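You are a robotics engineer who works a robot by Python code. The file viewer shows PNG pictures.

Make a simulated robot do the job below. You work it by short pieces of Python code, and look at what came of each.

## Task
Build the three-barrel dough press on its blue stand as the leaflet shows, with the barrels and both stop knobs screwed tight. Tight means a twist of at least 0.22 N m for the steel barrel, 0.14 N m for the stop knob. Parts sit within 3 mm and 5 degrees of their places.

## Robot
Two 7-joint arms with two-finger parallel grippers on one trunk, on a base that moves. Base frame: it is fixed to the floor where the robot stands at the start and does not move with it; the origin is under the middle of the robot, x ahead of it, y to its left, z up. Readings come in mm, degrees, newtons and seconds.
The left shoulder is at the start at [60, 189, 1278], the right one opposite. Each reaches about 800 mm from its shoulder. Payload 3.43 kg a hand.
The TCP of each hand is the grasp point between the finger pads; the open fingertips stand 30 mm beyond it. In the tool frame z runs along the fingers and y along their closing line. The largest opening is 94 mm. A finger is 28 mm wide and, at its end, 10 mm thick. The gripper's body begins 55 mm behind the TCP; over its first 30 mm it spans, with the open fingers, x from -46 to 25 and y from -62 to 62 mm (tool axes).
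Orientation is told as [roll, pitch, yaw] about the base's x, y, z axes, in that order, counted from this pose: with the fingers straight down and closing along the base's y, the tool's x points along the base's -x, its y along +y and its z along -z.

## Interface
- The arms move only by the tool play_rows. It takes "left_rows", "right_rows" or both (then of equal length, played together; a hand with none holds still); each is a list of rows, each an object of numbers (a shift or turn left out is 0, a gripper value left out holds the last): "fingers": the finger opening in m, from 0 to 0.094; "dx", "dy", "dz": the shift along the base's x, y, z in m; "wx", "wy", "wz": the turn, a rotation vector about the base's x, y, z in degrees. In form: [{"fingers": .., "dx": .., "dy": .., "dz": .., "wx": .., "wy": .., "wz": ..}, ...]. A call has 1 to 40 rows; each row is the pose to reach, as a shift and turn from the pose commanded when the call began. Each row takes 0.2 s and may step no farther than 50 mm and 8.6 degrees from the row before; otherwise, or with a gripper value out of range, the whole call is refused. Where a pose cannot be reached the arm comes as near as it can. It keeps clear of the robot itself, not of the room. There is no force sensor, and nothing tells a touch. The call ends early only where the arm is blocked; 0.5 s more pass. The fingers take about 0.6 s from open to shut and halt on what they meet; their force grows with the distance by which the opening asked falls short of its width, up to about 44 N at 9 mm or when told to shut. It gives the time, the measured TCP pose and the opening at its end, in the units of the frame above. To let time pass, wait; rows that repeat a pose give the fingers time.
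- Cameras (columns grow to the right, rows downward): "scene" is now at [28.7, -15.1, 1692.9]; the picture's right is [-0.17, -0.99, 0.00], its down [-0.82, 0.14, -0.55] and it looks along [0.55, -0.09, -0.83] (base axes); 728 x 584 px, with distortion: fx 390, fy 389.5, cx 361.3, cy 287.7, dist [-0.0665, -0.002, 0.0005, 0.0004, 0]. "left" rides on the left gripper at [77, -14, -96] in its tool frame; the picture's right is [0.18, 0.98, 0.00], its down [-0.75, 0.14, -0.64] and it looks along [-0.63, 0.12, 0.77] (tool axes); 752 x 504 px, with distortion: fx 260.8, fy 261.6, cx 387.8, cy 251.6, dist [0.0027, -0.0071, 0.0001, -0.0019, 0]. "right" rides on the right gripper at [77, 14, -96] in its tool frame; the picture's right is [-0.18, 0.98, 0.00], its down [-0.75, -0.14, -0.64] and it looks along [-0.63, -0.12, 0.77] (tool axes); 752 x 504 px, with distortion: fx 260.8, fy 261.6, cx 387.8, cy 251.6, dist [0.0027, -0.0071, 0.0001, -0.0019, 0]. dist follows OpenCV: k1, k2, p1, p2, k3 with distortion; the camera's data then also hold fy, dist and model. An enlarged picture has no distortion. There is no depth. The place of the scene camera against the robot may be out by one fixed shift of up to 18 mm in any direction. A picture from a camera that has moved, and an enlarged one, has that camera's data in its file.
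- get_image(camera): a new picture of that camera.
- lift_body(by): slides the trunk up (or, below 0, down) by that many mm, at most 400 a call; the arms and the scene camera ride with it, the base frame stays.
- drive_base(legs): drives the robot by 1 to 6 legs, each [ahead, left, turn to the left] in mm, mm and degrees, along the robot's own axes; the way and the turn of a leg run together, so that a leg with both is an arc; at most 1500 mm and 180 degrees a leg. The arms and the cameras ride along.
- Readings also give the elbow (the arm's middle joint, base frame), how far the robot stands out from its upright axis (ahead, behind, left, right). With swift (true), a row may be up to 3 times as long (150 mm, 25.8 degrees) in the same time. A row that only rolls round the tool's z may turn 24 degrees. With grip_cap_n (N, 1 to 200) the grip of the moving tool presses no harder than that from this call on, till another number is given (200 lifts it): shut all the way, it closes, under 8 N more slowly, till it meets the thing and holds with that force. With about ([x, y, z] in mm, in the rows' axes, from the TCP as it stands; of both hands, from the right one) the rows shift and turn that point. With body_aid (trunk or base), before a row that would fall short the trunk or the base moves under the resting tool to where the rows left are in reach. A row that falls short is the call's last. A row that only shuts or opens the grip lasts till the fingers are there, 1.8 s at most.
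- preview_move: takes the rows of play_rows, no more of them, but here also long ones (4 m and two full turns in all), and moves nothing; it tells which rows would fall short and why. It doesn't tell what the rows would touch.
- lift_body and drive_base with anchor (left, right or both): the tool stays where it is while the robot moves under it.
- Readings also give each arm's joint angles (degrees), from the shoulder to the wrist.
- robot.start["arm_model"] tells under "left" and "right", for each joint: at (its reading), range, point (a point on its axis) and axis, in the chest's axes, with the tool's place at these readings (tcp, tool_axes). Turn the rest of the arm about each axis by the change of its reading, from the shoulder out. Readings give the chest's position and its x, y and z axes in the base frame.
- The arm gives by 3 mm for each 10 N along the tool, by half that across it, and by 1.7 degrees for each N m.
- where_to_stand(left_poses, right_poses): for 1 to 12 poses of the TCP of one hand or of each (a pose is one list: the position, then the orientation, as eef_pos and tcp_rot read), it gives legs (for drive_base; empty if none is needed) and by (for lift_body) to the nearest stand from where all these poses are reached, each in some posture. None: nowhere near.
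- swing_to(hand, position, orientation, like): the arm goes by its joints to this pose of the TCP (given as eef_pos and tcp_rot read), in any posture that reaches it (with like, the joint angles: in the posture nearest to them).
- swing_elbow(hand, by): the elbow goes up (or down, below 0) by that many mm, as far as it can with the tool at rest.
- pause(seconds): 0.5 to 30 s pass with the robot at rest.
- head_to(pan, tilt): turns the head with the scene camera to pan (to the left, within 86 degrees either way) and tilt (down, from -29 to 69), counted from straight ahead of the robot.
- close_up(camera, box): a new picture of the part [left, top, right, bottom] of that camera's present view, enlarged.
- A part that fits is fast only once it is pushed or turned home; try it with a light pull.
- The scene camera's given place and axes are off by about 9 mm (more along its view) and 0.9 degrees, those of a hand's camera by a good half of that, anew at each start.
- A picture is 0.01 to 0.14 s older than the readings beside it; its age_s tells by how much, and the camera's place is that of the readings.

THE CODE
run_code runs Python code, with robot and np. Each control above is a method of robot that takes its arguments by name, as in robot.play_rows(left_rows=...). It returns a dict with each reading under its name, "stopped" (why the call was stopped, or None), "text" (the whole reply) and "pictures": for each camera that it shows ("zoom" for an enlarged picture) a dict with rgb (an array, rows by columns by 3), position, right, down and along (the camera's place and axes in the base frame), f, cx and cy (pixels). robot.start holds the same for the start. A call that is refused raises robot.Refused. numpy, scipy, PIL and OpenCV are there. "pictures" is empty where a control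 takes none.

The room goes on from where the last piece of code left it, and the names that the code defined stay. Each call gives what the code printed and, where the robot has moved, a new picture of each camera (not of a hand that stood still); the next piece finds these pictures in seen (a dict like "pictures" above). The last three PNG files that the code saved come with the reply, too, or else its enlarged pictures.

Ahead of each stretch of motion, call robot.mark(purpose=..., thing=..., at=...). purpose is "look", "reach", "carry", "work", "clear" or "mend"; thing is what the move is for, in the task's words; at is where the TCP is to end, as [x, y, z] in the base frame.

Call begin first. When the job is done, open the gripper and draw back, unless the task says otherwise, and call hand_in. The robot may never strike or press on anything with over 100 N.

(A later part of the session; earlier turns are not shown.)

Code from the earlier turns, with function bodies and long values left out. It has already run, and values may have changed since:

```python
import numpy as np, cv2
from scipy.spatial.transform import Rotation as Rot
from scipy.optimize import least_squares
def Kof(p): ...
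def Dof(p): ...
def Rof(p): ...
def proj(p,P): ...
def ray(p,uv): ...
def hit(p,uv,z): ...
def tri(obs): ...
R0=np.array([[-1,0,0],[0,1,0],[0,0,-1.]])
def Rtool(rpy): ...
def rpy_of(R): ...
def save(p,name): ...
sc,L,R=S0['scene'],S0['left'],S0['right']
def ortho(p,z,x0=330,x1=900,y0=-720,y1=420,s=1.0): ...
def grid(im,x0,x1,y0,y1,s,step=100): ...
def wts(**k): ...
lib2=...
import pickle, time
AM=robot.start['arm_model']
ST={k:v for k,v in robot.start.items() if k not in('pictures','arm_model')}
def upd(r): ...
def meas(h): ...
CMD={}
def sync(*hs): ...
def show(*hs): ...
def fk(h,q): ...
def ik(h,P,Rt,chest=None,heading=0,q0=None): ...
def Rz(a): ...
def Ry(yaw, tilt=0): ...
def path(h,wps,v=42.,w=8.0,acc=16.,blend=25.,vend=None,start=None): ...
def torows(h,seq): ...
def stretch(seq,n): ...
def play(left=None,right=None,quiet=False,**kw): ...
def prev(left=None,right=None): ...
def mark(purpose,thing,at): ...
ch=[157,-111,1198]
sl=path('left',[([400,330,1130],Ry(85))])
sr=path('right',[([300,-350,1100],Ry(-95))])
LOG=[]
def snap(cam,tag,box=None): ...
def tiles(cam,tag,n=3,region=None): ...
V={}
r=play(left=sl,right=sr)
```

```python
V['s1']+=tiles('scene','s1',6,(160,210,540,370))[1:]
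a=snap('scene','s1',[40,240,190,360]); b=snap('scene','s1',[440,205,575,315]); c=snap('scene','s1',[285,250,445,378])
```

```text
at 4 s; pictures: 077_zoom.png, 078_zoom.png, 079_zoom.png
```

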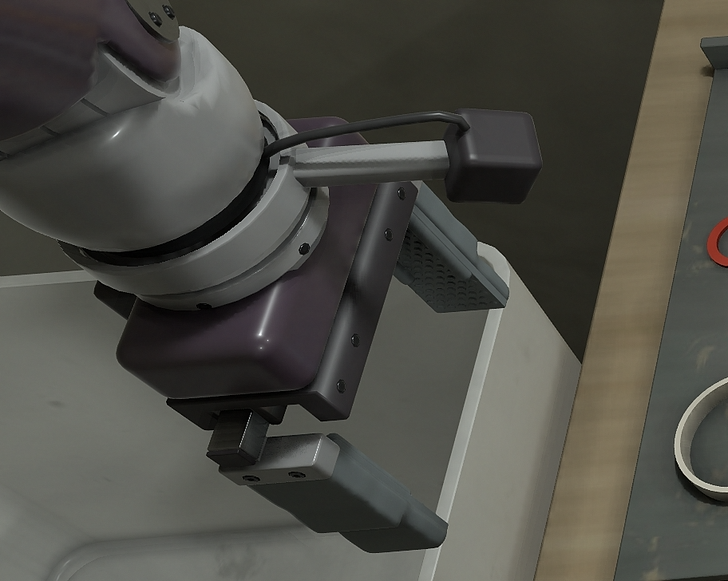

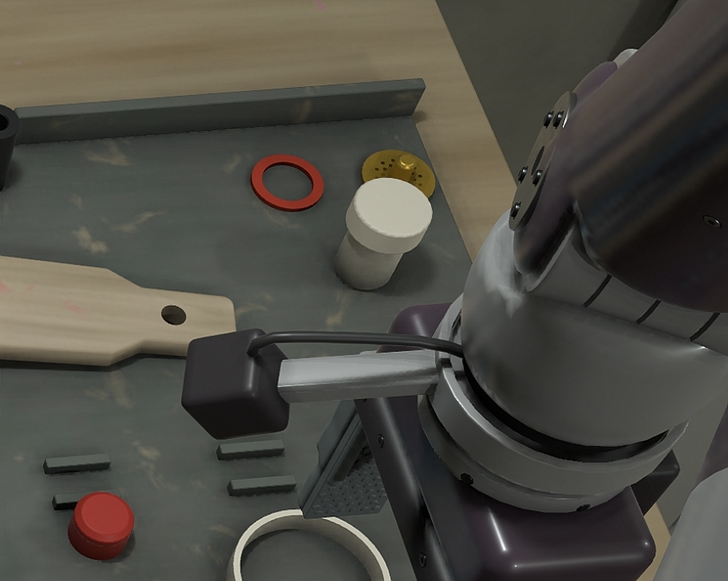

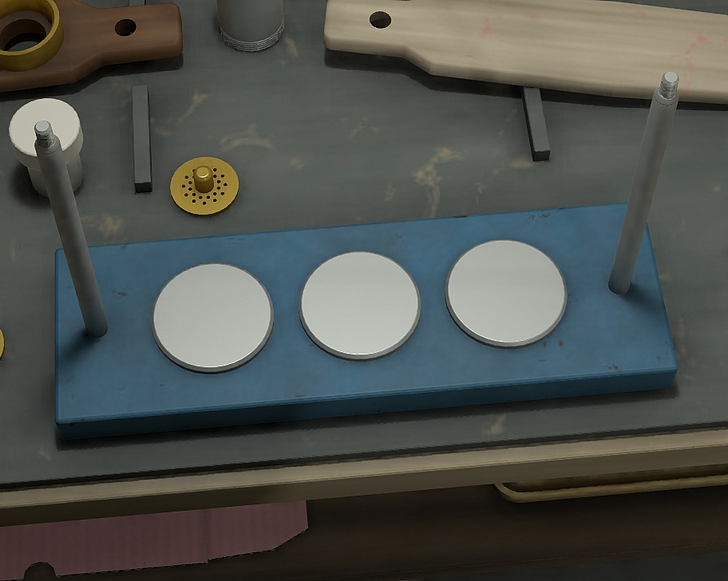

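```python
R1=V['r1'][0];L1=V['l1'][0];S1=V['s1'][0]
print('foot',hit(R1,(423,128),0),tri([(R1,(423,128)),(R,(284,112))]))
print('top corner R',tri([(R1,(453,256)),(R,(109,212))]))
print('top corner L',tri([(L1,(353,175)),(L,(582,183)),(S1,(149,373))]))
for uv in [(413,0),(418,60),(440,0),(447,130),(455,0)]:
    print(uv,[hit(R1,uv,z) for z in (0,100,400,800)])
for uv in [(338,5),(348,8),(445,15),(457,5)]:
    p=R1 if uv[0]<400 else L1
    print(uv,[hit(p,uv,z) for z in (0,100,200)])
a=snap('right','r1',[300,0,520,147]); b=snap('left','l1',[320,0,540,147])
```

```text
foot [ 382.33 -616.27    0.  ] (array([ 385.18, -614.13,   -1.45]), [3.73, 3.73])
top corner R (array([ 356.61, -642.02,  796.79]), [3.2, 3.2])
top corner L (array([448.27, 437.84, 805.55]), [2.85, 3.56, 3.62])
(413, 0) [array([ 425.88, -214.79,    0.  ]), array([ 417.02, -219.74,  100.  ]), array([ 390.47, -234.62,  400.  ]), array([ 355.06, -254.45,  800.  ])]
(418, 60) [array([ 408.93, -378.74,    0.  ]), array([ 401.49, -370.02,  100.  ]), array([ 379.18, -343.85,  400.  ]), array([ 349.43, -308.96,  800.  ])]
(440, 0) [array([ 512.66, -238.6 ,    0.  ]), array([ 496.56, -241.57,  100.  ]), array([ 448.29, -250.48,  400.  ]), array([ 383.91, -262.36,  800.  ])]
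(447, 130) [array([ 480.74, -651.99,    0.  ]), array([ 467.31, -620.47,  100.  ]), array([ 427.02, -525.89,  400.  ]), array([ 373.3 , -399.79,  800.  ])]
(455, 0) [array([ 560.95, -251.78,    0.  ]), array([ 540.83, -253.65,  100.  ]), array([ 480.46, -259.26,  400.  ]), array([ 399.97, -266.75,  800.  ])]
(338, 5) [array([ 180.76, -159.49,    0.  ]), array([ 192.36, -169.06,  100.  ]), array([ 203.97, -178.63,  200.  ])]
(348, 8) [array([ 210.33, -175.53,    0.  ]), array([ 219.46, -183.76,  100.  ]), array([ 228.6 , -191.99,  200.  ])]
(445, 15) [array([211.76, 182.61,   0.  ]), array([227.63, 188.24, 100.  ]), array([243.5 , 193.87, 200.  ])]
(457, 5) [array([176.62, 152.89,   0.  ]), array([195.35, 160.95, 100.  ]), array([214.09, 169.  , 200.  ])]
at 4 s; pictures: 080_zoom.png, 081_zoom.png
```

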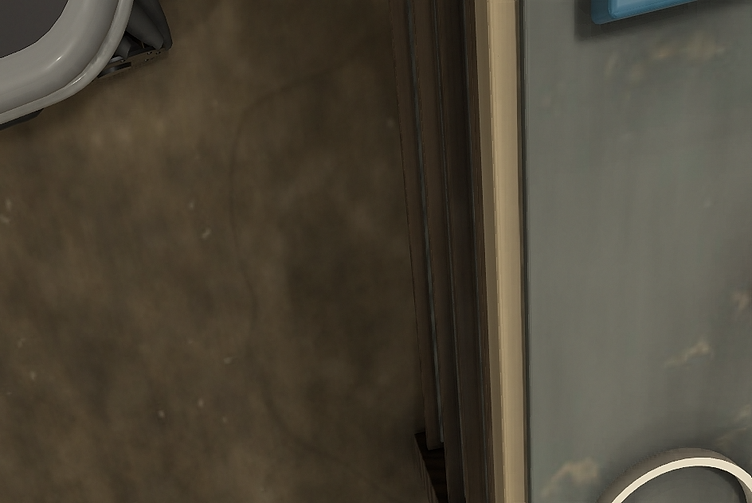

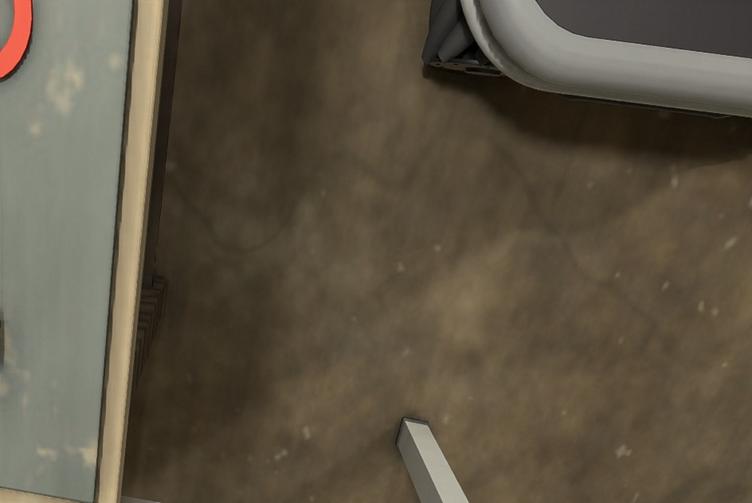

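```python
mark('reach','rings',[555,220,1050])
r=upd(robot.drive_base(legs=[[155,-110,0]])); print(r['text']); sync()
V['l2']=tiles('left','l2',3,(0,0,752,336)); V['r2']=tiles('right','r2',3,(0,0,752,336))
if not r['stopped']:
    r=upd(robot.lift_body(by=-80)); print(r['text']); sync()
    V['l3']=tiles('left','l3',3,(0,0,752,336)); V['r3']=tiles('right','r3',3,(0,0,752,336))
save(V['l2'][0],'a.png');save(V['r2'][0],'b.png')
```

```text
t: 6.2
left_eef_pos: [554.5, 219.3, 1131.4]
left_tcp_rot: [-0.1, 0.1, 84.7]
left_width: 94.0
left_joint angles: [22.7, 19.7, 17.2, 106.5, 0.1, 36.5, 62.2]
left_elbow: [378.6, 148.2, 1531.2]
right_eef_pos: [452.4, -460.4, 1101.4]
right_tcp_rot: [-0.1, -0.1, -95.0]
right_width: 94.3
right_joint angles: [34.1, 3.0, 36.9, 114.2, 0.0, 25.8, 60.8]
right_elbow: [328.3, -376.0, 1534.6]
trunk travel left (down, up): [-850.0, 140.0]
robot x, y, heading: [155.1, -113.1, -0.2]
stands out: [462.0, 242.0, 378.0, 402.0]
chest position: [156.9, -108.8, 1276.7]
chest axes: [[1.0, -0.0024, -0.0015], [0.0024, 1.0, 0.0003], [0.0015, -0.0003, 1.0]]
head pan, tilt: [-9.6, 56.2]
t: 7.8
left_eef_pos: [553.8, 219.7, 1051.8]
left_tcp_rot: [0.0, 0.0, 84.9]
left_width: 94.0
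left_joint angles: [22.7, 19.8, 17.3, 106.3, 0.1, 36.6, 62.2]
left_elbow: [377.7, 144.0, 1455.3]
right_eef_pos: [450.8, -460.5, 1023.3]
right_tcp_rot: [0.0, -0.1, -95.0]
right_width: 94.3
right_joint angles: [34.2, 3.0, 36.9, 114.1, 0.0, 25.9, 60.8]
right_elbow: [326.6, -376.4, 1455.0]
trunk travel left (down, up): [-770.0, 220.0]
robot x, y, heading: [155.0, -113.0, -0.2]
stands out: [462.0, 242.0, 379.0, 402.0]
chest position: [155.5, -109.3, 1199.1]
chest axes: [[1.0, -0.0023, -0.0009], [0.0023, 1.0, 0.0], [0.0009, 0.0, 1.0]]
head pan, tilt: [-9.6, 56.2]
at 8 s; pictures: scene, right, left, a.png, b.png
```

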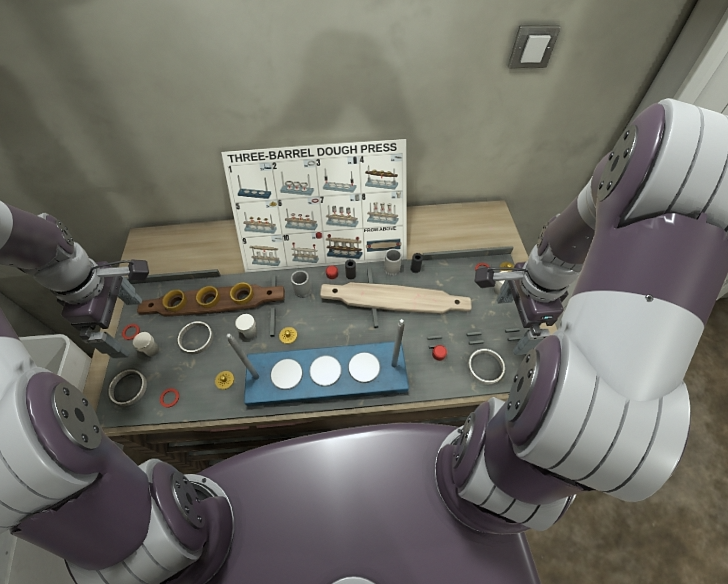

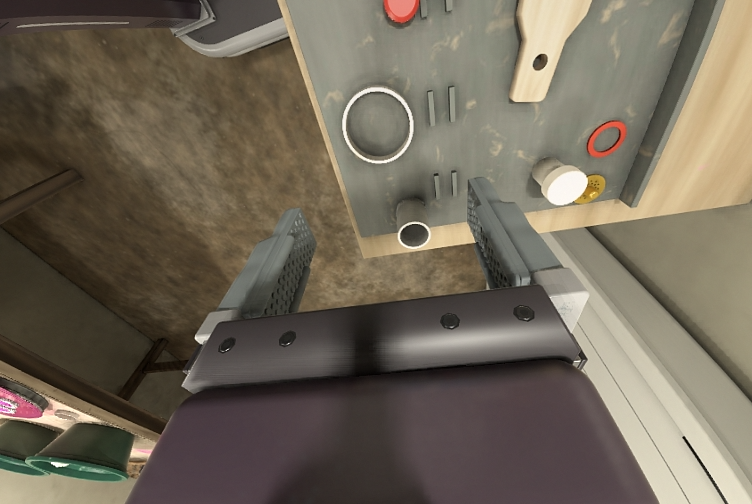

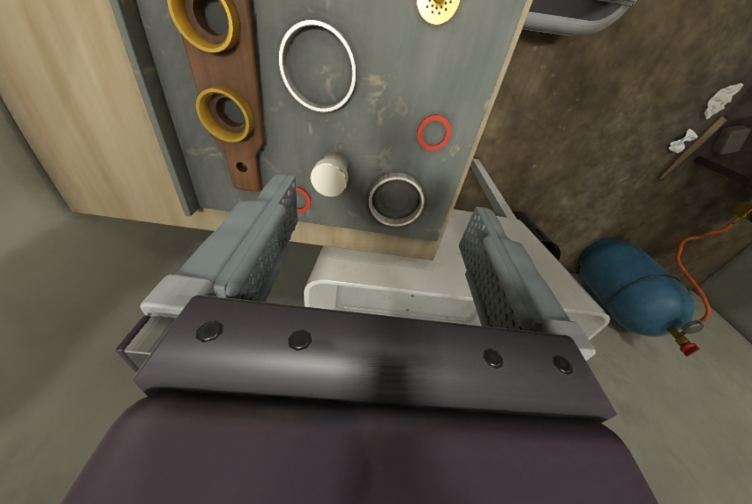

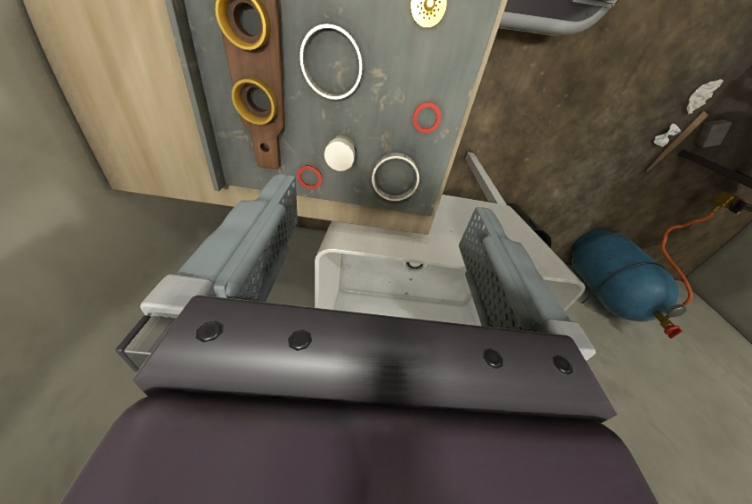

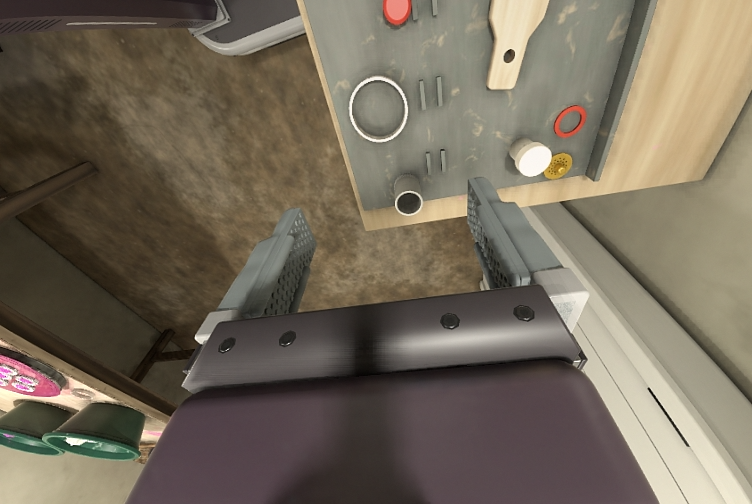

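```python
V['s2']=tiles('scene','s2',6,(100,240,540,425))
lib3 = r'''
CAL={c:np.zeros(6) for c in('left','right','scene')}   # camera-frame shift (mm) and rotvec (deg)
NOISE={}
def campose(v,cal=None,noise=None):
    p=V[v][0];d=(cal or CAL)[p['cam']];n=(NOISE if noise is None else noise).get(v,np.zeros(6))
    Rc=Rof(p);o=np.array(p['position'],float)+Rc@d[:3];Rc=Rc@Rot.from_rotvec(d[3:],degrees=True).as_matrix()
    piv=np.array(p['st'][p['cam']+'_eef_pos'],float) if p['cam']!='scene' else o
    Rn=Rot.from_rotvec(n[3:],degrees=True).as_matrix()
    return piv+Rn@(o-piv)+n[:3],Rn@Rc
def cp(v,i=0):
    p=dict(V[v][i]);o,Rc=campose(v);p['position']=o;p['right'],p['down'],p['along']=Rc.T;return p
def sample(v,P):
    sh=P.shape[:-1];P=P.reshape(-1,3);o,Rc=campose(v);c=(P-o)@Rc
    return sample_n(v,(c[:,:2]/np.maximum(c[:,2:],1e-3)).reshape(sh+(2,)))
def sample_n(v,N):
    sh=N.shape[:-1];N=N.reshape(-1,2);out=np.zeros((len(N),3),np.float32);best=np.zeros(len(N))
    for p in V[v]:
        q=dict(p);q['position']=np.zeros(3);q['right'],q['down'],q['along']=np.eye(3)
        uv=proj(q,np.c_[N,np.ones(len(N))]);H,W=p['rgb'].shape[:2]
        m=np.minimum(np.minimum(uv[:,0],W-1-uv[:,0]),np.minimum(uv[:,1],H-1-uv[:,1]))
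        sc_=np.where((m>=0)&(np.abs(N).max(1)<1.8),p['f']+np.minimum(m,200)*0.05,0);k=sc_>best
        if not k.any(): continue
        u=uv[k].astype(np.float32);n=len(u);pad=(-n)%1000;u=np.r_[u,np.zeros((pad,2),np.float32)].reshape(-1,1000,2)
        val=cv2.remap(p['rgb'].astype(np.float32),u[...,0],u[...,1],cv2.INTER_LINEAR).reshape(-1,3)[:n]
        out[k]=val*p.get('gain',1.);best[k]=sc_[k]
    return out.reshape(sh+(3,))
def equalize(v):
    f=V[v][0]
    for p in V[v][1:]:
        H,W=p['rgb'].shape[:2];g=np.stack(np.meshgrid(np.arange(10,W-10,12),np.arange(10,H-10,12)),-1).reshape(-1,2)
        uv=proj(f,f['position']+ray(p,g)*100).round().astype(int);uv[:,0]=uv[:,0].clip(0,f['rgb'].shape[1]-1);uv[:,1]=uv[:,1].clip(0,f['rgb'].shape[0]-1)
        a=f['rgb'][uv[:,1],uv[:,0]].astype(float);b=p['rgb'][g[:,1],g[:,0]].astype(float)
        p['gain']=np.median((a+2)/(b+2),0).astype(np.float32)
def orth(v,z,x0,x1,y0,y1,s):
    Y,X=np.meshgrid(y1-np.arange(int((y1-y0)*s))/s,x1-np.arange(int((x1-x0)*s))/s)
    return sample(v,np.stack([X,Y,np.full(X.shape,float(z))],-1))
def u8(a,g=1.): return np.ascontiguousarray(np.clip(a*g,0,255).astype(np.uint8))
'''
open('lib3.py','w').write(lib3); exec(lib3)
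for v in V: equalize(v)
save(grid(u8(orth('s2',800,360,830,-660,440,1.4),1.2),360,830,-660,440,1.4),'a.png')
save(np.vstack([np.hstack([grid(u8(orth(v,800,430,800,0,420,1.5)),430,800,0,420,1.5) for v in vs]) for vs in(('l0','l1'),('l2','l3'))]),'b.png')
save(np.vstack([np.hstack([grid(u8(orth(v,800,370,780,-660,-240,1.5)),370,780,-660,-240,1.5) for v in vs]) for vs in(('r0','r1'),('r2','r3'))]),'c.png')
```

```text
at 8 s; pictures: a.png, b.png, c.png
```

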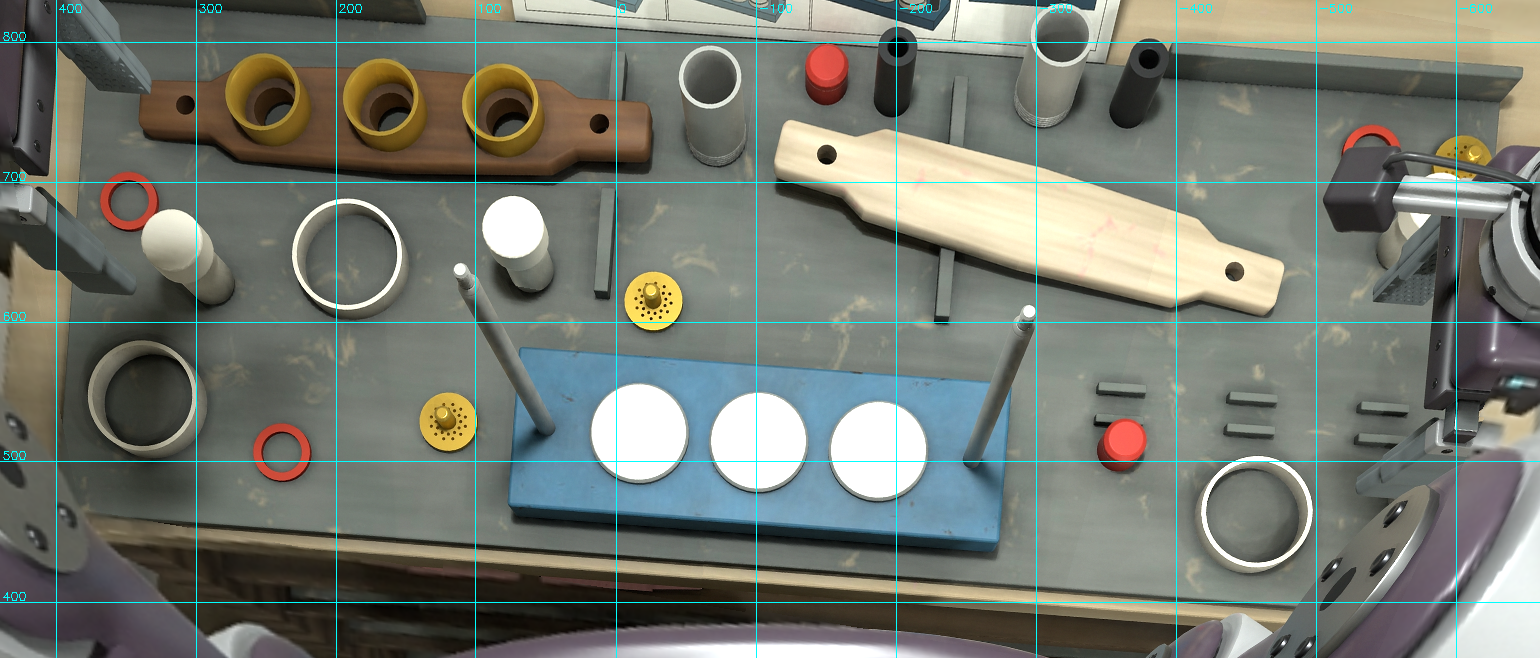

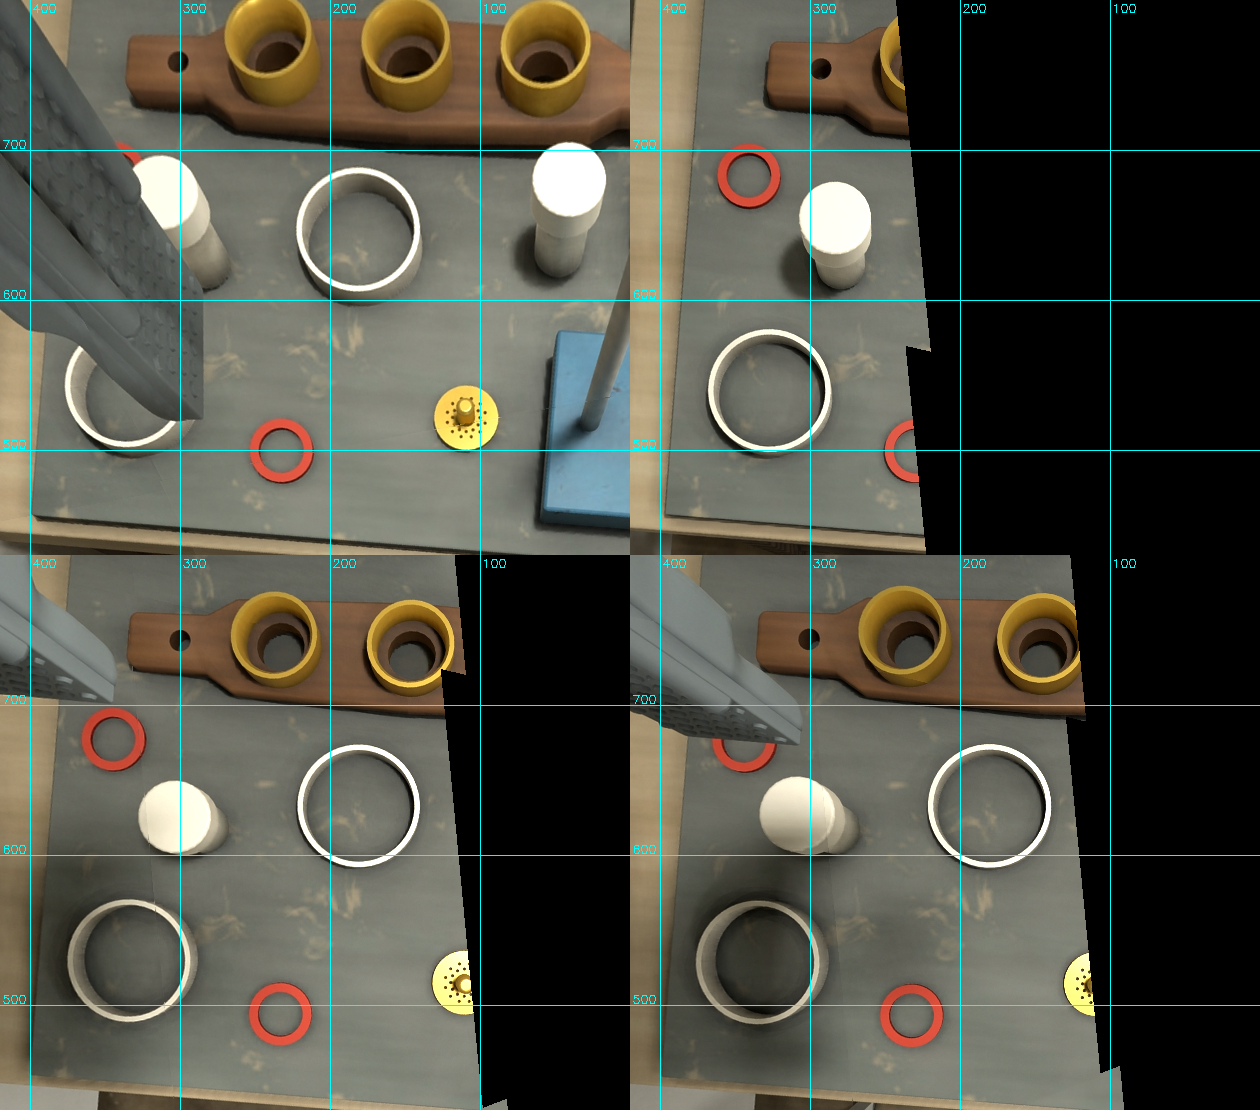

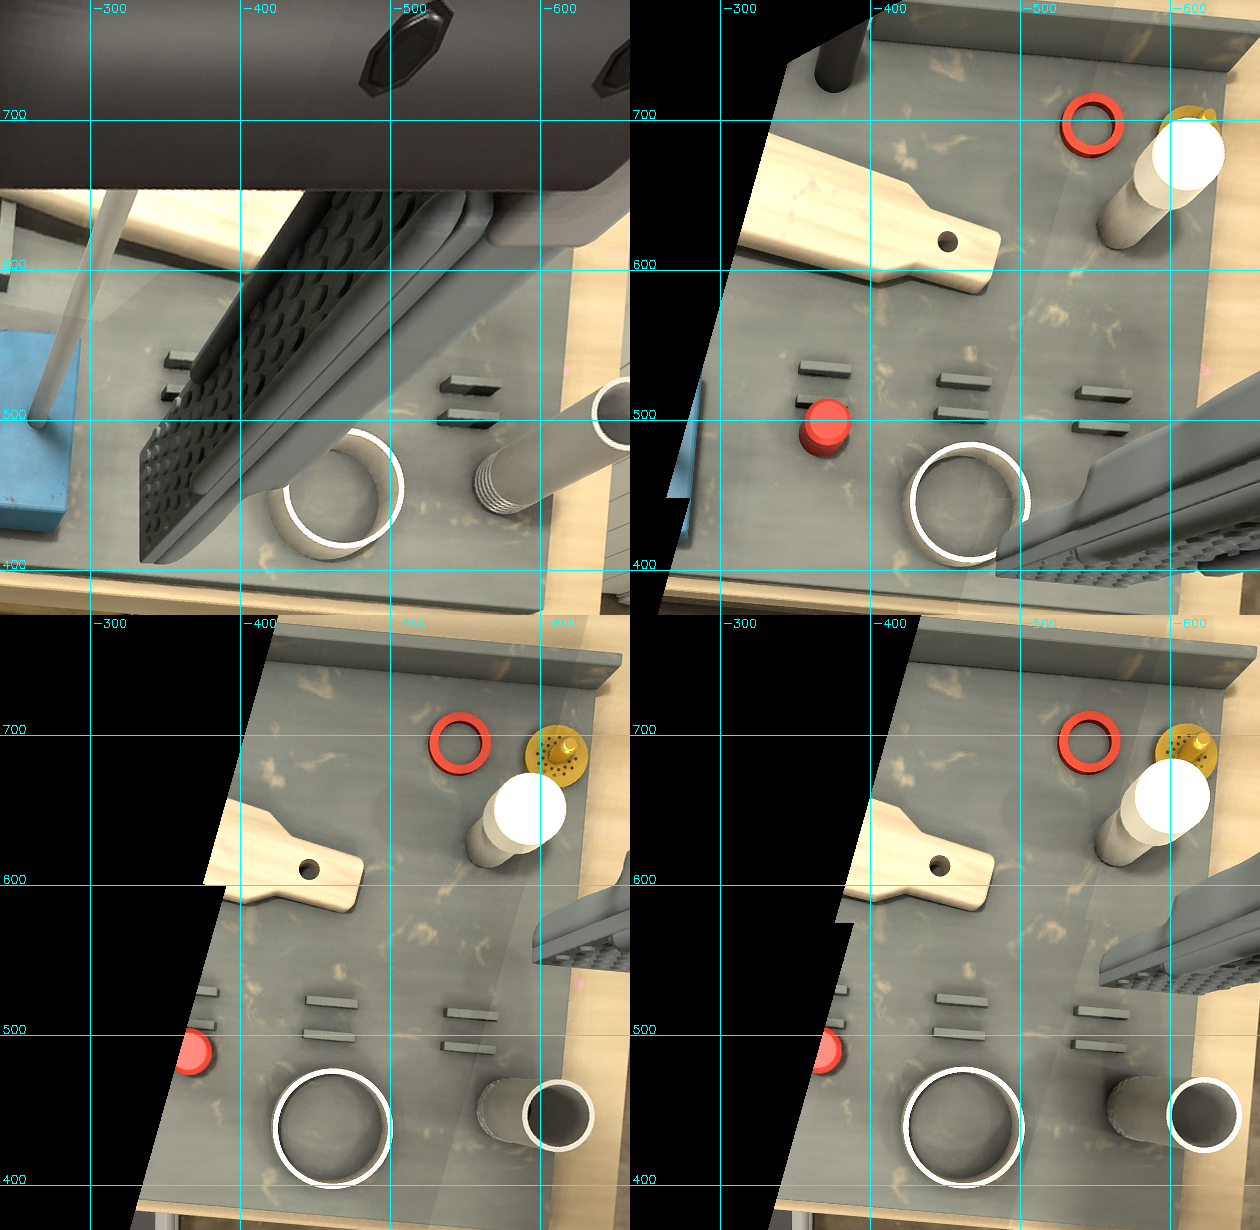

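```python
lib4 = r'''
from scipy import ndimage as ndi
EPOCH={}      # view -> stand number
EP={}         # stand -> (dx,dy,dth) that maps its readings to the reference frame
def campose(v,cal=None,noise=None,ep=None):
    p=V[v][0];d=(cal or CAL)[p['cam']];n=(NOISE if noise is None else noise).get(v,np.zeros(6))
    Rc=p.get('_R')
    if Rc is None: Rc=p['_R']=Rof(p)
    o=np.array(p['position'],float)+Rc@d[:3];Rc=Rc@Rot.from_rotvec(d[3:],degrees=True).as_matrix()
    piv=np.array(p['st'][p['cam']+'_eef_pos'],float) if p['cam']!='scene' else o
    Rn=Rot.from_rotvec(n[3:],degrees=True).as_matrix()
    o=piv+Rn@(o-piv)+n[:3];Rc=Rn@Rc
    e=(EP if ep is None else ep).get(EPOCH.get(v,CUR[0]))
    if e is not None:
        Re=Rz(e[2]);c=np.array([500.,-100,0]);o=c+Re@(o-c)+np.array([e[0],e[1],0]);Rc=Re@Rc
    return o,Rc
def stain(im):
    a=im.astype(np.float32)+4
    lum=a.mean(2);rb=(a[...,0]-a[...,2])/lum;rg=(a[...,0]-a[...,1])/lum
    ok=(rb>-0.03)&(rb<0.42)&(rg<0.16)&(lum>25)
    s=np.log(a[...,0])
    return cv2.GaussianBlur(s,(0,0),1.2)-cv2.GaussianBlur(s,(0,0),9),ok
def tonorm(v,P):
    o,Rc=campose(v);c=(np.atleast_2d(P)-o)@Rc;return c[:,:2]/c[:,2:]
'''
open('lib4.py','w').write(lib4); CUR=[1]; exec(lib4)
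for v in V: EPOCH[v]=0 if v[1] in '01' else 1
EP[0]=np.array([-6.,0,0])
ZM=800.
box=(360,830,-660,440,2)
ref=orth('s2',ZM,*box); sref,okr=stain(ref)
ref1=orth('s1',ZM,*box)
save(u8(128+sref*700),'a.png')
print(ref[500:520,900:920].mean((0,1)),ref[430:450,420:440].mean((0,1)))
```

```text
[ 83.72 111.26 123.01] [89.43 92.78 86.13]
at 8 s; pictures: none, as the robot has not moved
```

View /workdir/runs/start0/a.png

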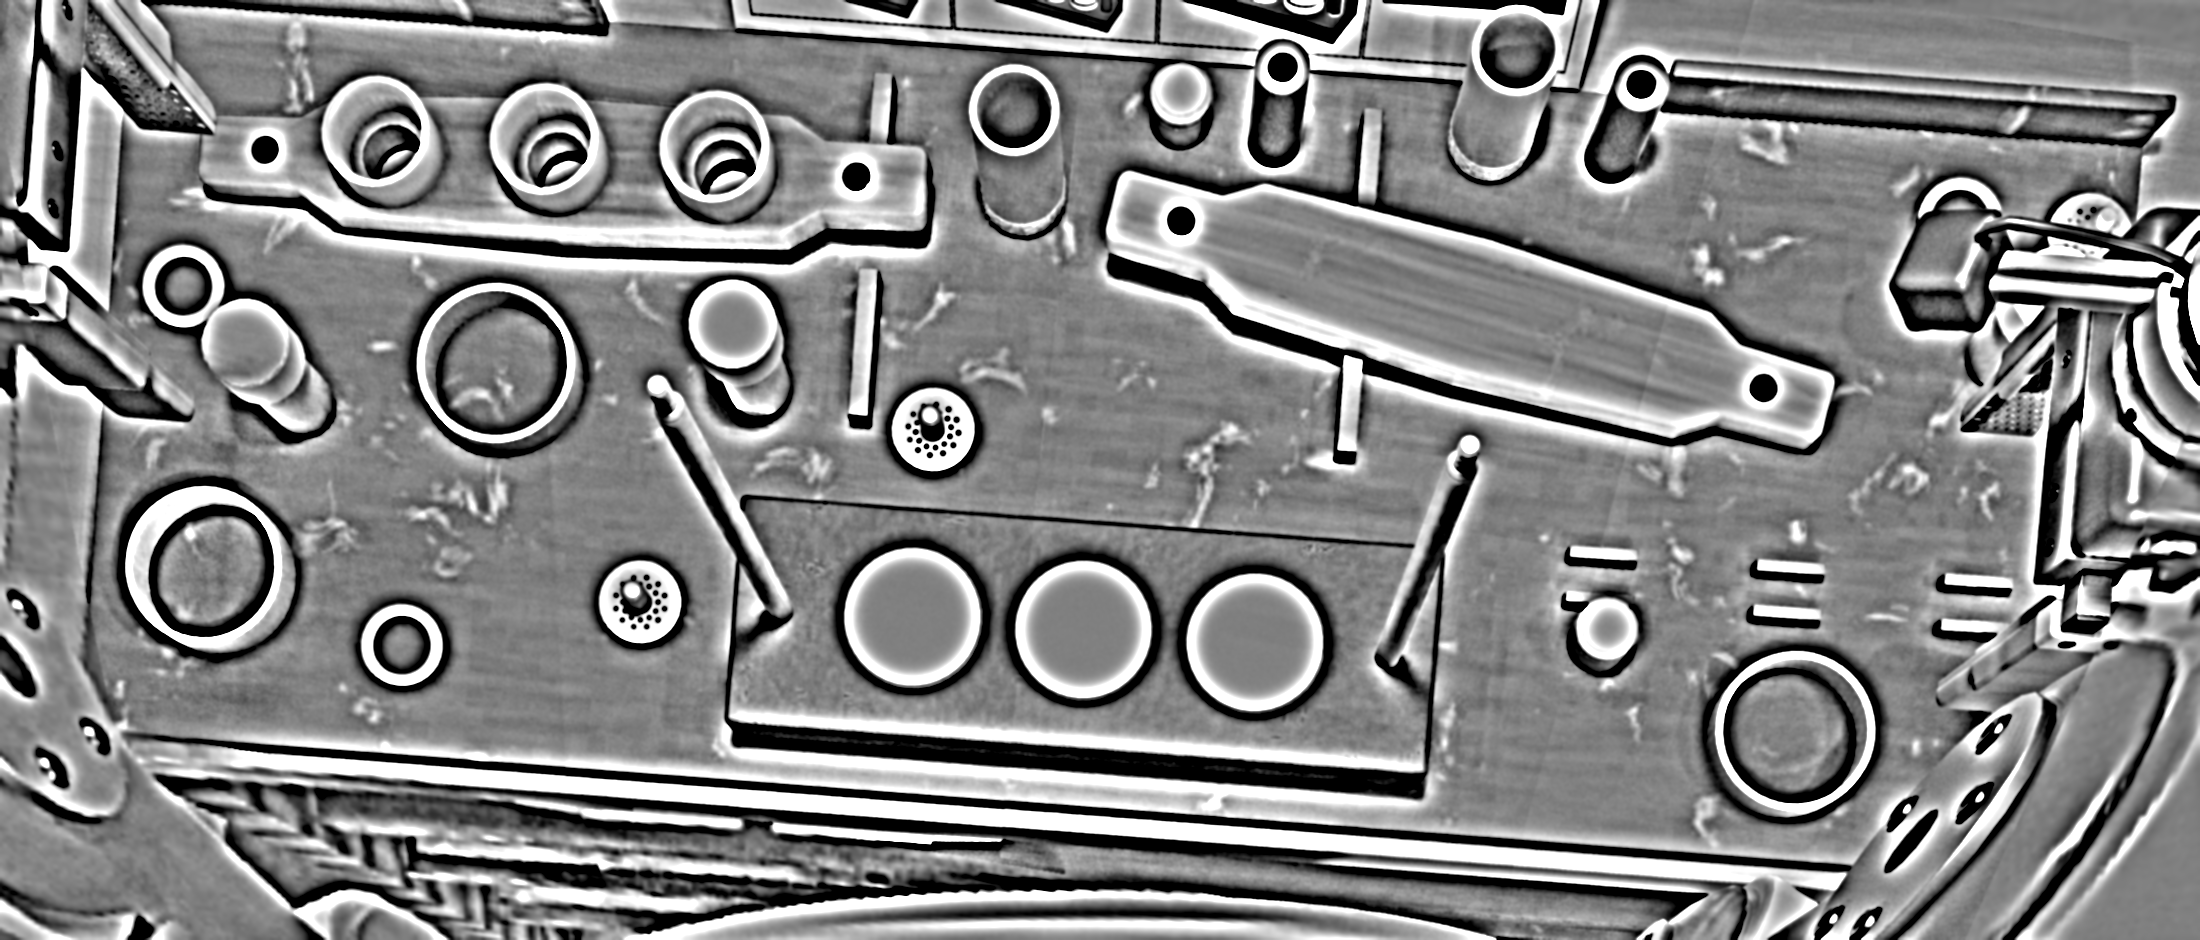

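```python
lib5 = r'''
from scipy.sparse import lil_matrix
def sig(im):
    a=im.astype(np.float32)+4
    s=np.log(a[...,0])*1.5-np.log(a[...,2])
    return (cv2.GaussianBlur(s,(0,0),1.2)-cv2.GaussianBlur(s,(0,0),10)).astype(np.float32)
def patch(v,xy,half,s=3):
    g=np.arange(-int(half*s),int(half*s)+1)/s
    Y,X=np.meshgrid(xy[1]-g,xy[0]-g)
    return sample(v,np.stack([X,Y,np.full(X.shape,G['zm'])],-1))
def onplane(v,n,z):
    o,Rc=campose(v);d=np.c_[np.atleast_2d(n),np.ones(len(np.atleast_2d(n)))]@Rc.T
    return o+d*((z-o[2])/d[:,2])[:,None]
def match(v,k,w=4,thr=0.72,off=(0,0)):
    rv,rn=LMREF[k];c=onplane(rv,rn,G['zm'])[0,:2];s=3;hp=10
    c2=c+off if w>5 else LM[k]
    n=tonorm(v,[c2[0],c2[1],G['zm']])[0]
    o,Rc=campose(v)
    if np.abs(n).max()>1.5 or ((np.r_[c2,G['zm']]-o)@Rc)[2]<10: return None
    T=sig(patch(rv,c,hp+3))[9:-9,9:-9];im=patch(v,c2,hp+w+3)
    if (im.sum(2)==0).mean()>0.02: return None
    I=sig(im)[9:-9,9:-9]
    m=cv2.matchTemplate(I,T,cv2.TM_CCOEFF_NORMED);i,j=np.unravel_index(m.argmax(),m.shape)
    if m[i,j]<thr or min(i,j)==0 or i==m.shape[0]-1 or j==m.shape[1]-1: return None
    di=(m[i-1,j]-m[i+1,j])/2/(m[i-1,j]-2*m[i,j]+m[i+1,j]);dj=(m[i,j-1]-m[i,j+1])/2/(m[i,j-1]-2*m[i,j]+m[i,j+1])
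    q=np.array([c2[0]-((i+di)/s-w),c2[1]-((j+dj)/s-w),G['zm']])
    return tonorm(v,q)[0],m[i,j],q[:2]-c2
def matchview(v,w=4,**kw):
    OBS[v]={};d=[]
    for k in LM:
        if LMREF[k][0]==v: OBS[v][k]=LMREF[k][1];continue
        r=match(v,k,w,**kw)
        if r is not None: OBS[v][k]=r[0];d.append(r[2])
    d=np.array(d)
    return len(d),(np.median(d,0) if len(d) else None),(d.std(0) if len(d) else None)
def circ_res(o,Rc,n,c):
    d=np.c_[n,np.ones(len(n))]@Rc.T;t=(c[2]-o[2])/d[:,2];q=o[:2]+d[:,:2]*t[:,None]-c[:2]
    r=np.linalg.norm(q,axis=1);u=q/r[:,None]
    # angular size of one mm across the edge
    dn=d/np.linalg.norm(d,axis=1,keepdims=True);tg=np.c_[-u[:,1],u[:,0],np.zeros(len(u))];nn=np.cross(dn,tg);nn/=np.linalg.norm(nn,axis=1,keepdims=True)
    k=np.abs((nn[:,:2]*u).sum(1))/(t*np.linalg.norm(d,axis=1))
    return (r-c[3])*k
def bundle(views=None,verbose=True,fixcal=False,sp=0.35,sr=0.05):
    views=[v for v in (views or V) if OBS.get(v) or any(v in c['obs'] for c in CIRC.values())]
    idx={};x0=[];
    def add(key,val): idx[key]=slice(len(x0),len(x0)+len(val));x0.extend(val)
    for c in CAL: add(('cal',c),CAL[c])
    for v in views: add(('n',v),NOISE.get(v,np.zeros(6)))
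    for e in EP: add(('e',e),EP[e])
    add('zm',[G['zm']])
    for k in LM: add(('l',k),LM[k])
    for k in PAR: add(('p',k),[PAR[k]])
    x0=np.array(x0,float);blocks=[]
    def pose(x,v):
        cam=V[v][0]['cam']
        return campose(v,{cam:x[idx[('cal',cam)]]},{v:x[idx[('n',v)]]},{e:x[idx[('e',e)]] for e in EP})
    def cval(x,c): return np.array([x[idx[('p',k)]][0] for k in c['par']])
    def res(x,sp_=None):
        out=[];zm=x[idx['zm']][0]
        def put(r,keys,tag):
            if sp_ is not None: sp_.append((len(r),keys,tag))
            out.append(r)
        for v in views:
            o,Rc=pose(x,v);cam=V[v][0]['cam'];base=[('cal',cam),('n',v)]+([('e',EPOCH.get(v))] if EPOCH.get(v) in EP else [])
            sg=0.0004 if cam=='scene' else 0.0009
            for k,n in OBS.get(v,{}).items():
                l=x[idx[('l',k)]];c=(np.array([l[0],l[1],zm])-o)@Rc;dist=np.linalg.norm(c)
                r=(c[:2]/c[2]-n)*(c[2]/dist)**1.5/np.hypot(sg*0.6,0.12/dist)
                put(r/np.sqrt(np.sqrt(1+r@r/6)),base+['zm',('l',k)],('lm',v))
            for name,c in CIRC.items():
                if v in c['obs']:
                    n=c['obs'][v];cv=cval(x,c);dist=np.linalg.norm(cv[:3]-o)
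                    r=circ_res(o,Rc,n,cv)/np.hypot(sg*0.6,0.12/dist)
                    put(r/np.sqrt(np.sqrt(1+r*r/4))*np.sqrt(min(1,6/len(n))),base+[('p',k) for k in c['par']],('c',v,name))
            s=np.array([sp]*3+[sr]*3)*(2 if cam=='scene' else 1)
            put(x[idx[('n',v)]]/s,[('n',v)],('pr',v))
        for c in CAL:
            s=np.array([12]*3+[.6]*3) if c=='scene' else np.array([3]*3+[.35]*3)
            put((x[idx[('cal',c)]]-(CAL[c] if fixcal else 0))/(s*(0.001 if fixcal else 1)),[('cal',c)],('cal',c))
        for e in EP: put(x[idx[('e',e)]]/[10,10,.7],[('e',e)],('e',e))
        for k in LM: put((x[idx[('l',k)]]-LM[k])/100,[('l',k)],('w',))
        for k in PAR:
            m,s=PRI.get(k,(PAR[k],50));put((x[idx[('p',k)]]-m)/s,[('p',k)],('w',))
        return np.concatenate(out)
    r0=res(x0,blocks);S=np.zeros((len(r0),len(x0)),bool);a=0
    for n,keys,tag in blocks:
        for k in keys: S[a:a+n,idx[k]]=True
        a+=n
    from scipy.optimize._numdiff import approx_derivative,group_columns
    from scipy.sparse import csr_matrix
    Sp=csr_matrix(S);gr=group_columns(Sp);x=x0.copy()
    for it in range(25):
        r=res(x);J=approx_derivative(res,x,method='2-point',abs_step=1e-4,f0=r,sparsity=(Sp,gr)).toarray()
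        H=J.T@J;dx=-np.linalg.solve(H+1e-9*np.eye(len(x)),J.T@r);a=1
        while a>0.01 and np.sum(res(x+a*dx)**2)>r@r: a/=2
        x+=a*dx
        if np.abs(a*dx).max()<0.01: break
    sd=np.sqrt(np.diag(np.linalg.inv(H)));r=res(x)
    for c in CAL: CAL[c]=x[idx[('cal',c)]].copy()
    for v in views: NOISE[v]=x[idx[('n',v)]].copy()
    for e in EP: EP[e]=x[idx[('e',e)]].copy()
    G['zm']=x[idx['zm']][0]
    for k in LM: LM[k]=x[idx[('l',k)]].copy()
    for k in PAR: PAR[k]=x[idx[('p',k)]][0];SD[k]=sd[idx[('p',k)]][0]
    if verbose:
        print('it',it,'cost',round(r@r,1),'n',len(r),'zm',round(G['zm'],2),sd[idx['zm']],'EP',EP)
        for c in CAL: print(c,CAL[c],'+-',sd[idx[('cal',c)]])
        a=0;acc={}
        for n,keys,tag in blocks:
            if tag[0] in('lm','c'): acc.setdefault(tag[1],{}).setdefault(tag[0],[]).extend(r[a:a+n])
            a+=n
        for v in (views if verbose is True else verbose): print(' ',v,NOISE[v],{k:(len(q),round(float(np.sqrt(np.mean(np.square(q)))),2)) for k,q in acc.get(v,{}).items()})
'''
open('lib5.py','w').write(lib5); exec(lib5)
G={'zm':800.};LM={};LMREF={};OBS={};CIRC={};PAR={};PRI={};SD={}
px=[(298,45),(298,85),(283,232),(420,268),(638,298),(380,346),(385,435),(155,452),(327,535),(430,515),(490,500),(460,492),(447,562),(365,708),(480,400),(812,465),(778,462),(940,300),(985,370),(1010,378),(1135,378),(1048,413),(1225,437),(1200,462),(1203,497),(1152,480),(1265,492),(1765,142),(1708,265),(1770,245),(1905,180),(1905,478),(1862,495),(1985,495),(1680,555),(1797,530),(1885,617),(1635,718),(1678,478),(1915,746),(1690,595)]
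for k,(c,r_) in enumerate(px):
    LM[k]=np.array([830-r_/2,440-c/2]); LMREF[k]=('s2',tonorm('s2',[*LM[k],800.])[0])
t=time.time()
for v in V:
    if v=='s0': continue
    print(v,matchview(v,w=9,off=(0,0) if v[0]=='s' else (-13,-6)))
bundle(); print(time.time()-t)
```

```text
l0 (14, array([ 1.33, -1.17]), array([1.46, 1.8 ]))
r0 (16, array([-2.22, -1.47]), array([3.3 , 1.41]))
l1 (6, array([ 2.77, -1.58]), array([1.89, 1.1 ]))
r1 (0, None, None)
s1 (34, array([-1.71, -0.59]), array([0.58, 0.94]))
l2 (14, array([2.99, 0.23]), array([1.26, 1.15]))
r2 (4, array([-8.08, -1.79]), array([0.59, 0.62]))
l3 (14, array([ 2.21, -0.55]), array([1.27, 1.15]))
r3 (7, array([-7.78, -1.28]), array([0.76, 0.5 ]))
s2 (0, None, None)
it 5 cost 74.6 n 457 zm 805.67 [2.21] EP {0: array([-0.51,  0.87, -0.  ])}
left [ 1.68 -1.81  3.28  0.14 -0.16  0.38] +- [0.86 1.52 1.7  0.09 0.09 0.1 ]
right [-0.4  -1.17 -5.27 -0.1  -0.01 -0.03] +- [0.76 1.53 1.69 0.1  0.08 0.08]
scene [12.77 -2.18 -4.19 -0.87 -0.1   0.6 ] +- [1.81 2.13 2.01 0.12 0.12 0.11]
  l0 [-0.06  0.06 -0.4   0.    0.02  0.03] {'lm': (28, 0.51)}
  r0 [-0.06 -0.09  0.01 -0.02 -0.   -0.01] {'lm': (32, 0.21)}
  l1 [ 0.09  0.1  -0.2   0.02  0.02 -0.02] {'lm': (12, 0.45)}
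  s1 [ 0.14 -0.25  0.18  0.   -0.   -0.  ] {'lm': (68, 0.47)}
  l2 [-0.2  -0.26 -0.23 -0.03  0.03  0.01] {'lm': (28, 0.31)}
  r2 [ 0.38  0.09 -0.02  0.01 -0.04  0.01] {'lm': (8, 0.29)}
  l3 [ 0.15  0.23  0.77  0.04 -0.05 -0.03] {'lm': (28, 0.42)}
  r3 [-0.28 -0.1   0.06 -0.01  0.02 -0.  ] {'lm': (14, 0.22)}
  s2 [-0.15  0.21 -0.16  0.02  0.03 -0.  ] {'lm': (82, 0.36)}
13.90270733833313
at 8 s; pictures: none, as the robot has not moved
```

```python
for v in V:
    print(v,matchview(v,w=4))
bundle()
lib6 = r'''
def newcirc(name,par,**vals):
    CIRC[name]={'par':par,'obs':{}}
    for k,x in vals.items(): PAR.setdefault(k,float(x))
def cv_(name): return np.array([PAR[k] for k in CIRC[name]['par']])
def edge(v,c,pol,w=1.5,n=72,ch=None,arc=None,minc=12):
    """edge points of a level circle c=(x,y,z,r); pol=+1 brighter outside, -1 darker outside, 0 either"""
    th=np.linspace(0,2*np.pi,n,endpoint=False) if arc is None else np.radians(np.linspace(arc[0],arc[1],n))
    st=0.05;rr=c[3]+np.arange(-w-0.8,w+0.8,st);acc=0
    for dt in(-0.25,0,0.25):
        t=th+dt/c[3]
        P=np.stack([c[0]+np.outer(np.cos(t),rr),c[1]+np.outer(np.sin(t),rr),np.full((n,len(rr)),c[2])],-1)
        im=sample(v,P);acc=acc+im/3
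    a=acc.mean(2) if ch is None else acc@np.array(ch,float)
    o,Rc=campose(v);fmax=max(p['f'] for p in V[v]);sg=max(0.12,0.7*np.linalg.norm(c[:3]-o)/fmax)/st
    g=ndi.gaussian_filter1d(a,sg,axis=1,order=1)*sg*2.5;g=np.abs(g) if pol==0 else g*pol
    g=g[:,16:-16];r2=rr[16:-16];j=g.argmax(1);m=g.max(1);ok=(m>minc)&(j>0)&(j<g.shape[1]-1)&(acc.sum(2).min(1)>0)
    r=r2[j]
    return np.c_[c[0]+np.cos(th)*r,c[1]+np.sin(th)*r,np.full(n,c[2])][ok]
def fitc(P,r=None,tol=0.3,it=200):
    rng=np.random.default_rng(0);best=None;Q=P[:,:2]
    def ls(Q):
        A=np.c_[2*Q,np.ones(len(Q))];m=Q.mean(0);A=np.c_[2*(Q-m),np.ones(len(Q))]
        s=np.linalg.lstsq(A,((Q-m)**2).sum(1),rcond=None)[0];return np.r_[s[:2]+m,np.sqrt(max(s[2]+s[0]**2+s[1]**2,0))]
    for _ in range(it):
        c=ls(Q[rng.choice(len(Q),3,replace=False)])
        if r is not None and abs(c[2]-r)>1.2: continue
        k=np.abs(np.linalg.norm(Q-c[:2],axis=1)-c[2])<tol
        if best is None or k.sum()>best.sum(): best=k
    if best is None or best.sum()<4: return None,np.zeros(len(Q),bool)
    for _ in range(2):
        c=ls(Q[best]);best=np.abs(np.linalg.norm(Q-c[:2],axis=1)-c[2])<tol
    return c,best
def seec(name,v,pol,w=2.,tol=0.3,need=0.4,**kw):
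    c=cv_(name);P=edge(v,c,pol,w,**kw)
    if len(P)<12: CIRC[name]['obs'].pop(v,None);return None
    f,k=fitc(P,c[3],tol)
    if f is None or k.sum()<need*kw.get('n',72): CIRC[name]['obs'].pop(v,None);return None
    CIRC[name]['obs'][v]=tonorm(v,P[k]);return f.round(2).tolist(),int(k.sum())
def viewc(items,half=50,size=300,cols=4,name='a.png',gain=1.):
    ims=[]
    for it in items:
        v,c=it[0],np.array(it[1],float);hf=it[3] if len(it)>3 else half;s=size/2/hf
        g=(np.arange(size)-size/2)/s;Y,X=np.meshgrid(c[1]-g,c[0]-g)
        im=u8(sample(v,np.stack([X,Y,np.full(X.shape,c[2])],-1)),gain)
        for r in c[3:]:
            for t in np.radians(np.arange(0,360,10)): cv2.circle(im,(int(round((size/2+r*s*np.cos(t))*16)),int(round((size/2+r*s*np.sin(t))*16))),12,(0,255,255),-1,cv2.LINE_AA,4)
        cv2.drawMarker(im,(size//2,size//2),(0,255,0),0,8,1)
        cv2.putText(im,v+' '+(it[2] if len(it)>2 else ''),(3,14),0,0.45,(255,255,0),1);ims.append(im)
    while len(ims)%cols: ims.append(np.zeros_like(ims[0]))
    save(np.vstack([np.hstack(ims[i:i+cols]) for i in range(0,len(ims),cols)]),name)
'''
open('lib6.py','w').write(lib6); exec(lib6)
zm=G['zm']
save(grid(u8(orth('s2',zm,360,830,-660,440,1.4),1.2),360,830,-660,440,1.4,50),'a.png')
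```

```text
l0 (23, array([-0.05, -0.21]), array([0.36, 0.41]))
r0 (16, array([0.01, 0.01]), array([0.13, 0.09]))
s0 (17, array([-0.17,  0.31]), array([0.37, 0.13]))
l1 (6, array([0.04, 0.06]), array([0.25, 0.11]))
r1 (13, array([0.1 , 0.33]), array([0.3 , 0.24]))
s1 (34, array([0.01, 0.  ]), array([0.26, 0.1 ]))
l2 (14, array([0.01, 0.02]), array([0.12, 0.06]))
r2 (14, array([ 0.02, -0.14]), array([0.36, 0.1 ]))
l3 (14, array([-0.  , -0.01]), array([0.14, 0.08]))
r3 (12, array([0.02, 0.02]), array([0.11, 0.05]))
s2 (0, None, None)
it 6 cost 95.9 n 577 zm 805.87 [2.17] EP {0: array([-0.62,  0.38,  0.03])}
left [ 2.08 -1.64  3.47  0.12 -0.12  0.3 ] +- [0.59 1.45 1.66 0.08 0.07 0.07]
right [-0.15 -1.36 -5.45 -0.15  0.03 -0.08] +- [0.54 1.45 1.66 0.08 0.07 0.07]
scene [12.68 -1.77 -4.73 -0.83 -0.12  0.55] +- [1.3  1.74 1.92 0.09 0.09 0.09]
  l0 [-0.06  0.09 -0.59  0.02  0.03  0.04] {'lm': (46, 0.46)}
  r0 [-0.1  -0.1   0.05 -0.01  0.   -0.02] {'lm': (32, 0.16)}
  s0 [-0.01 -0.01 -0.09  0.   -0.   -0.01] {'lm': (34, 0.34)}
  l1 [ 0.16  0.17 -0.17  0.02  0.01 -0.03] {'lm': (12, 0.52)}
  r1 [-0.04 -0.12 -0.03 -0.01  0.02  0.02] {'lm': (26, 0.24)}
  s1 [ 0.21 -0.16  0.21  0.01  0.01 -0.  ] {'lm': (68, 0.34)}
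  l2 [-0.23 -0.3  -0.16 -0.04  0.03  0.01] {'lm': (28, 0.3)}
  r2 [ 0.5   0.14 -0.27  0.01 -0.02  0.01] {'lm': (28, 0.32)}
  l3 [ 0.14  0.2   0.86  0.04 -0.06 -0.03] {'lm': (28, 0.46)}
  r3 [-0.36 -0.07  0.29 -0.   -0.01 -0.01] {'lm': (24, 0.29)}
  s2 [-0.22  0.13 -0.1   0.01  0.03  0.01] {'lm': (82, 0.52)}
at 8 s; pictures: a.png
```

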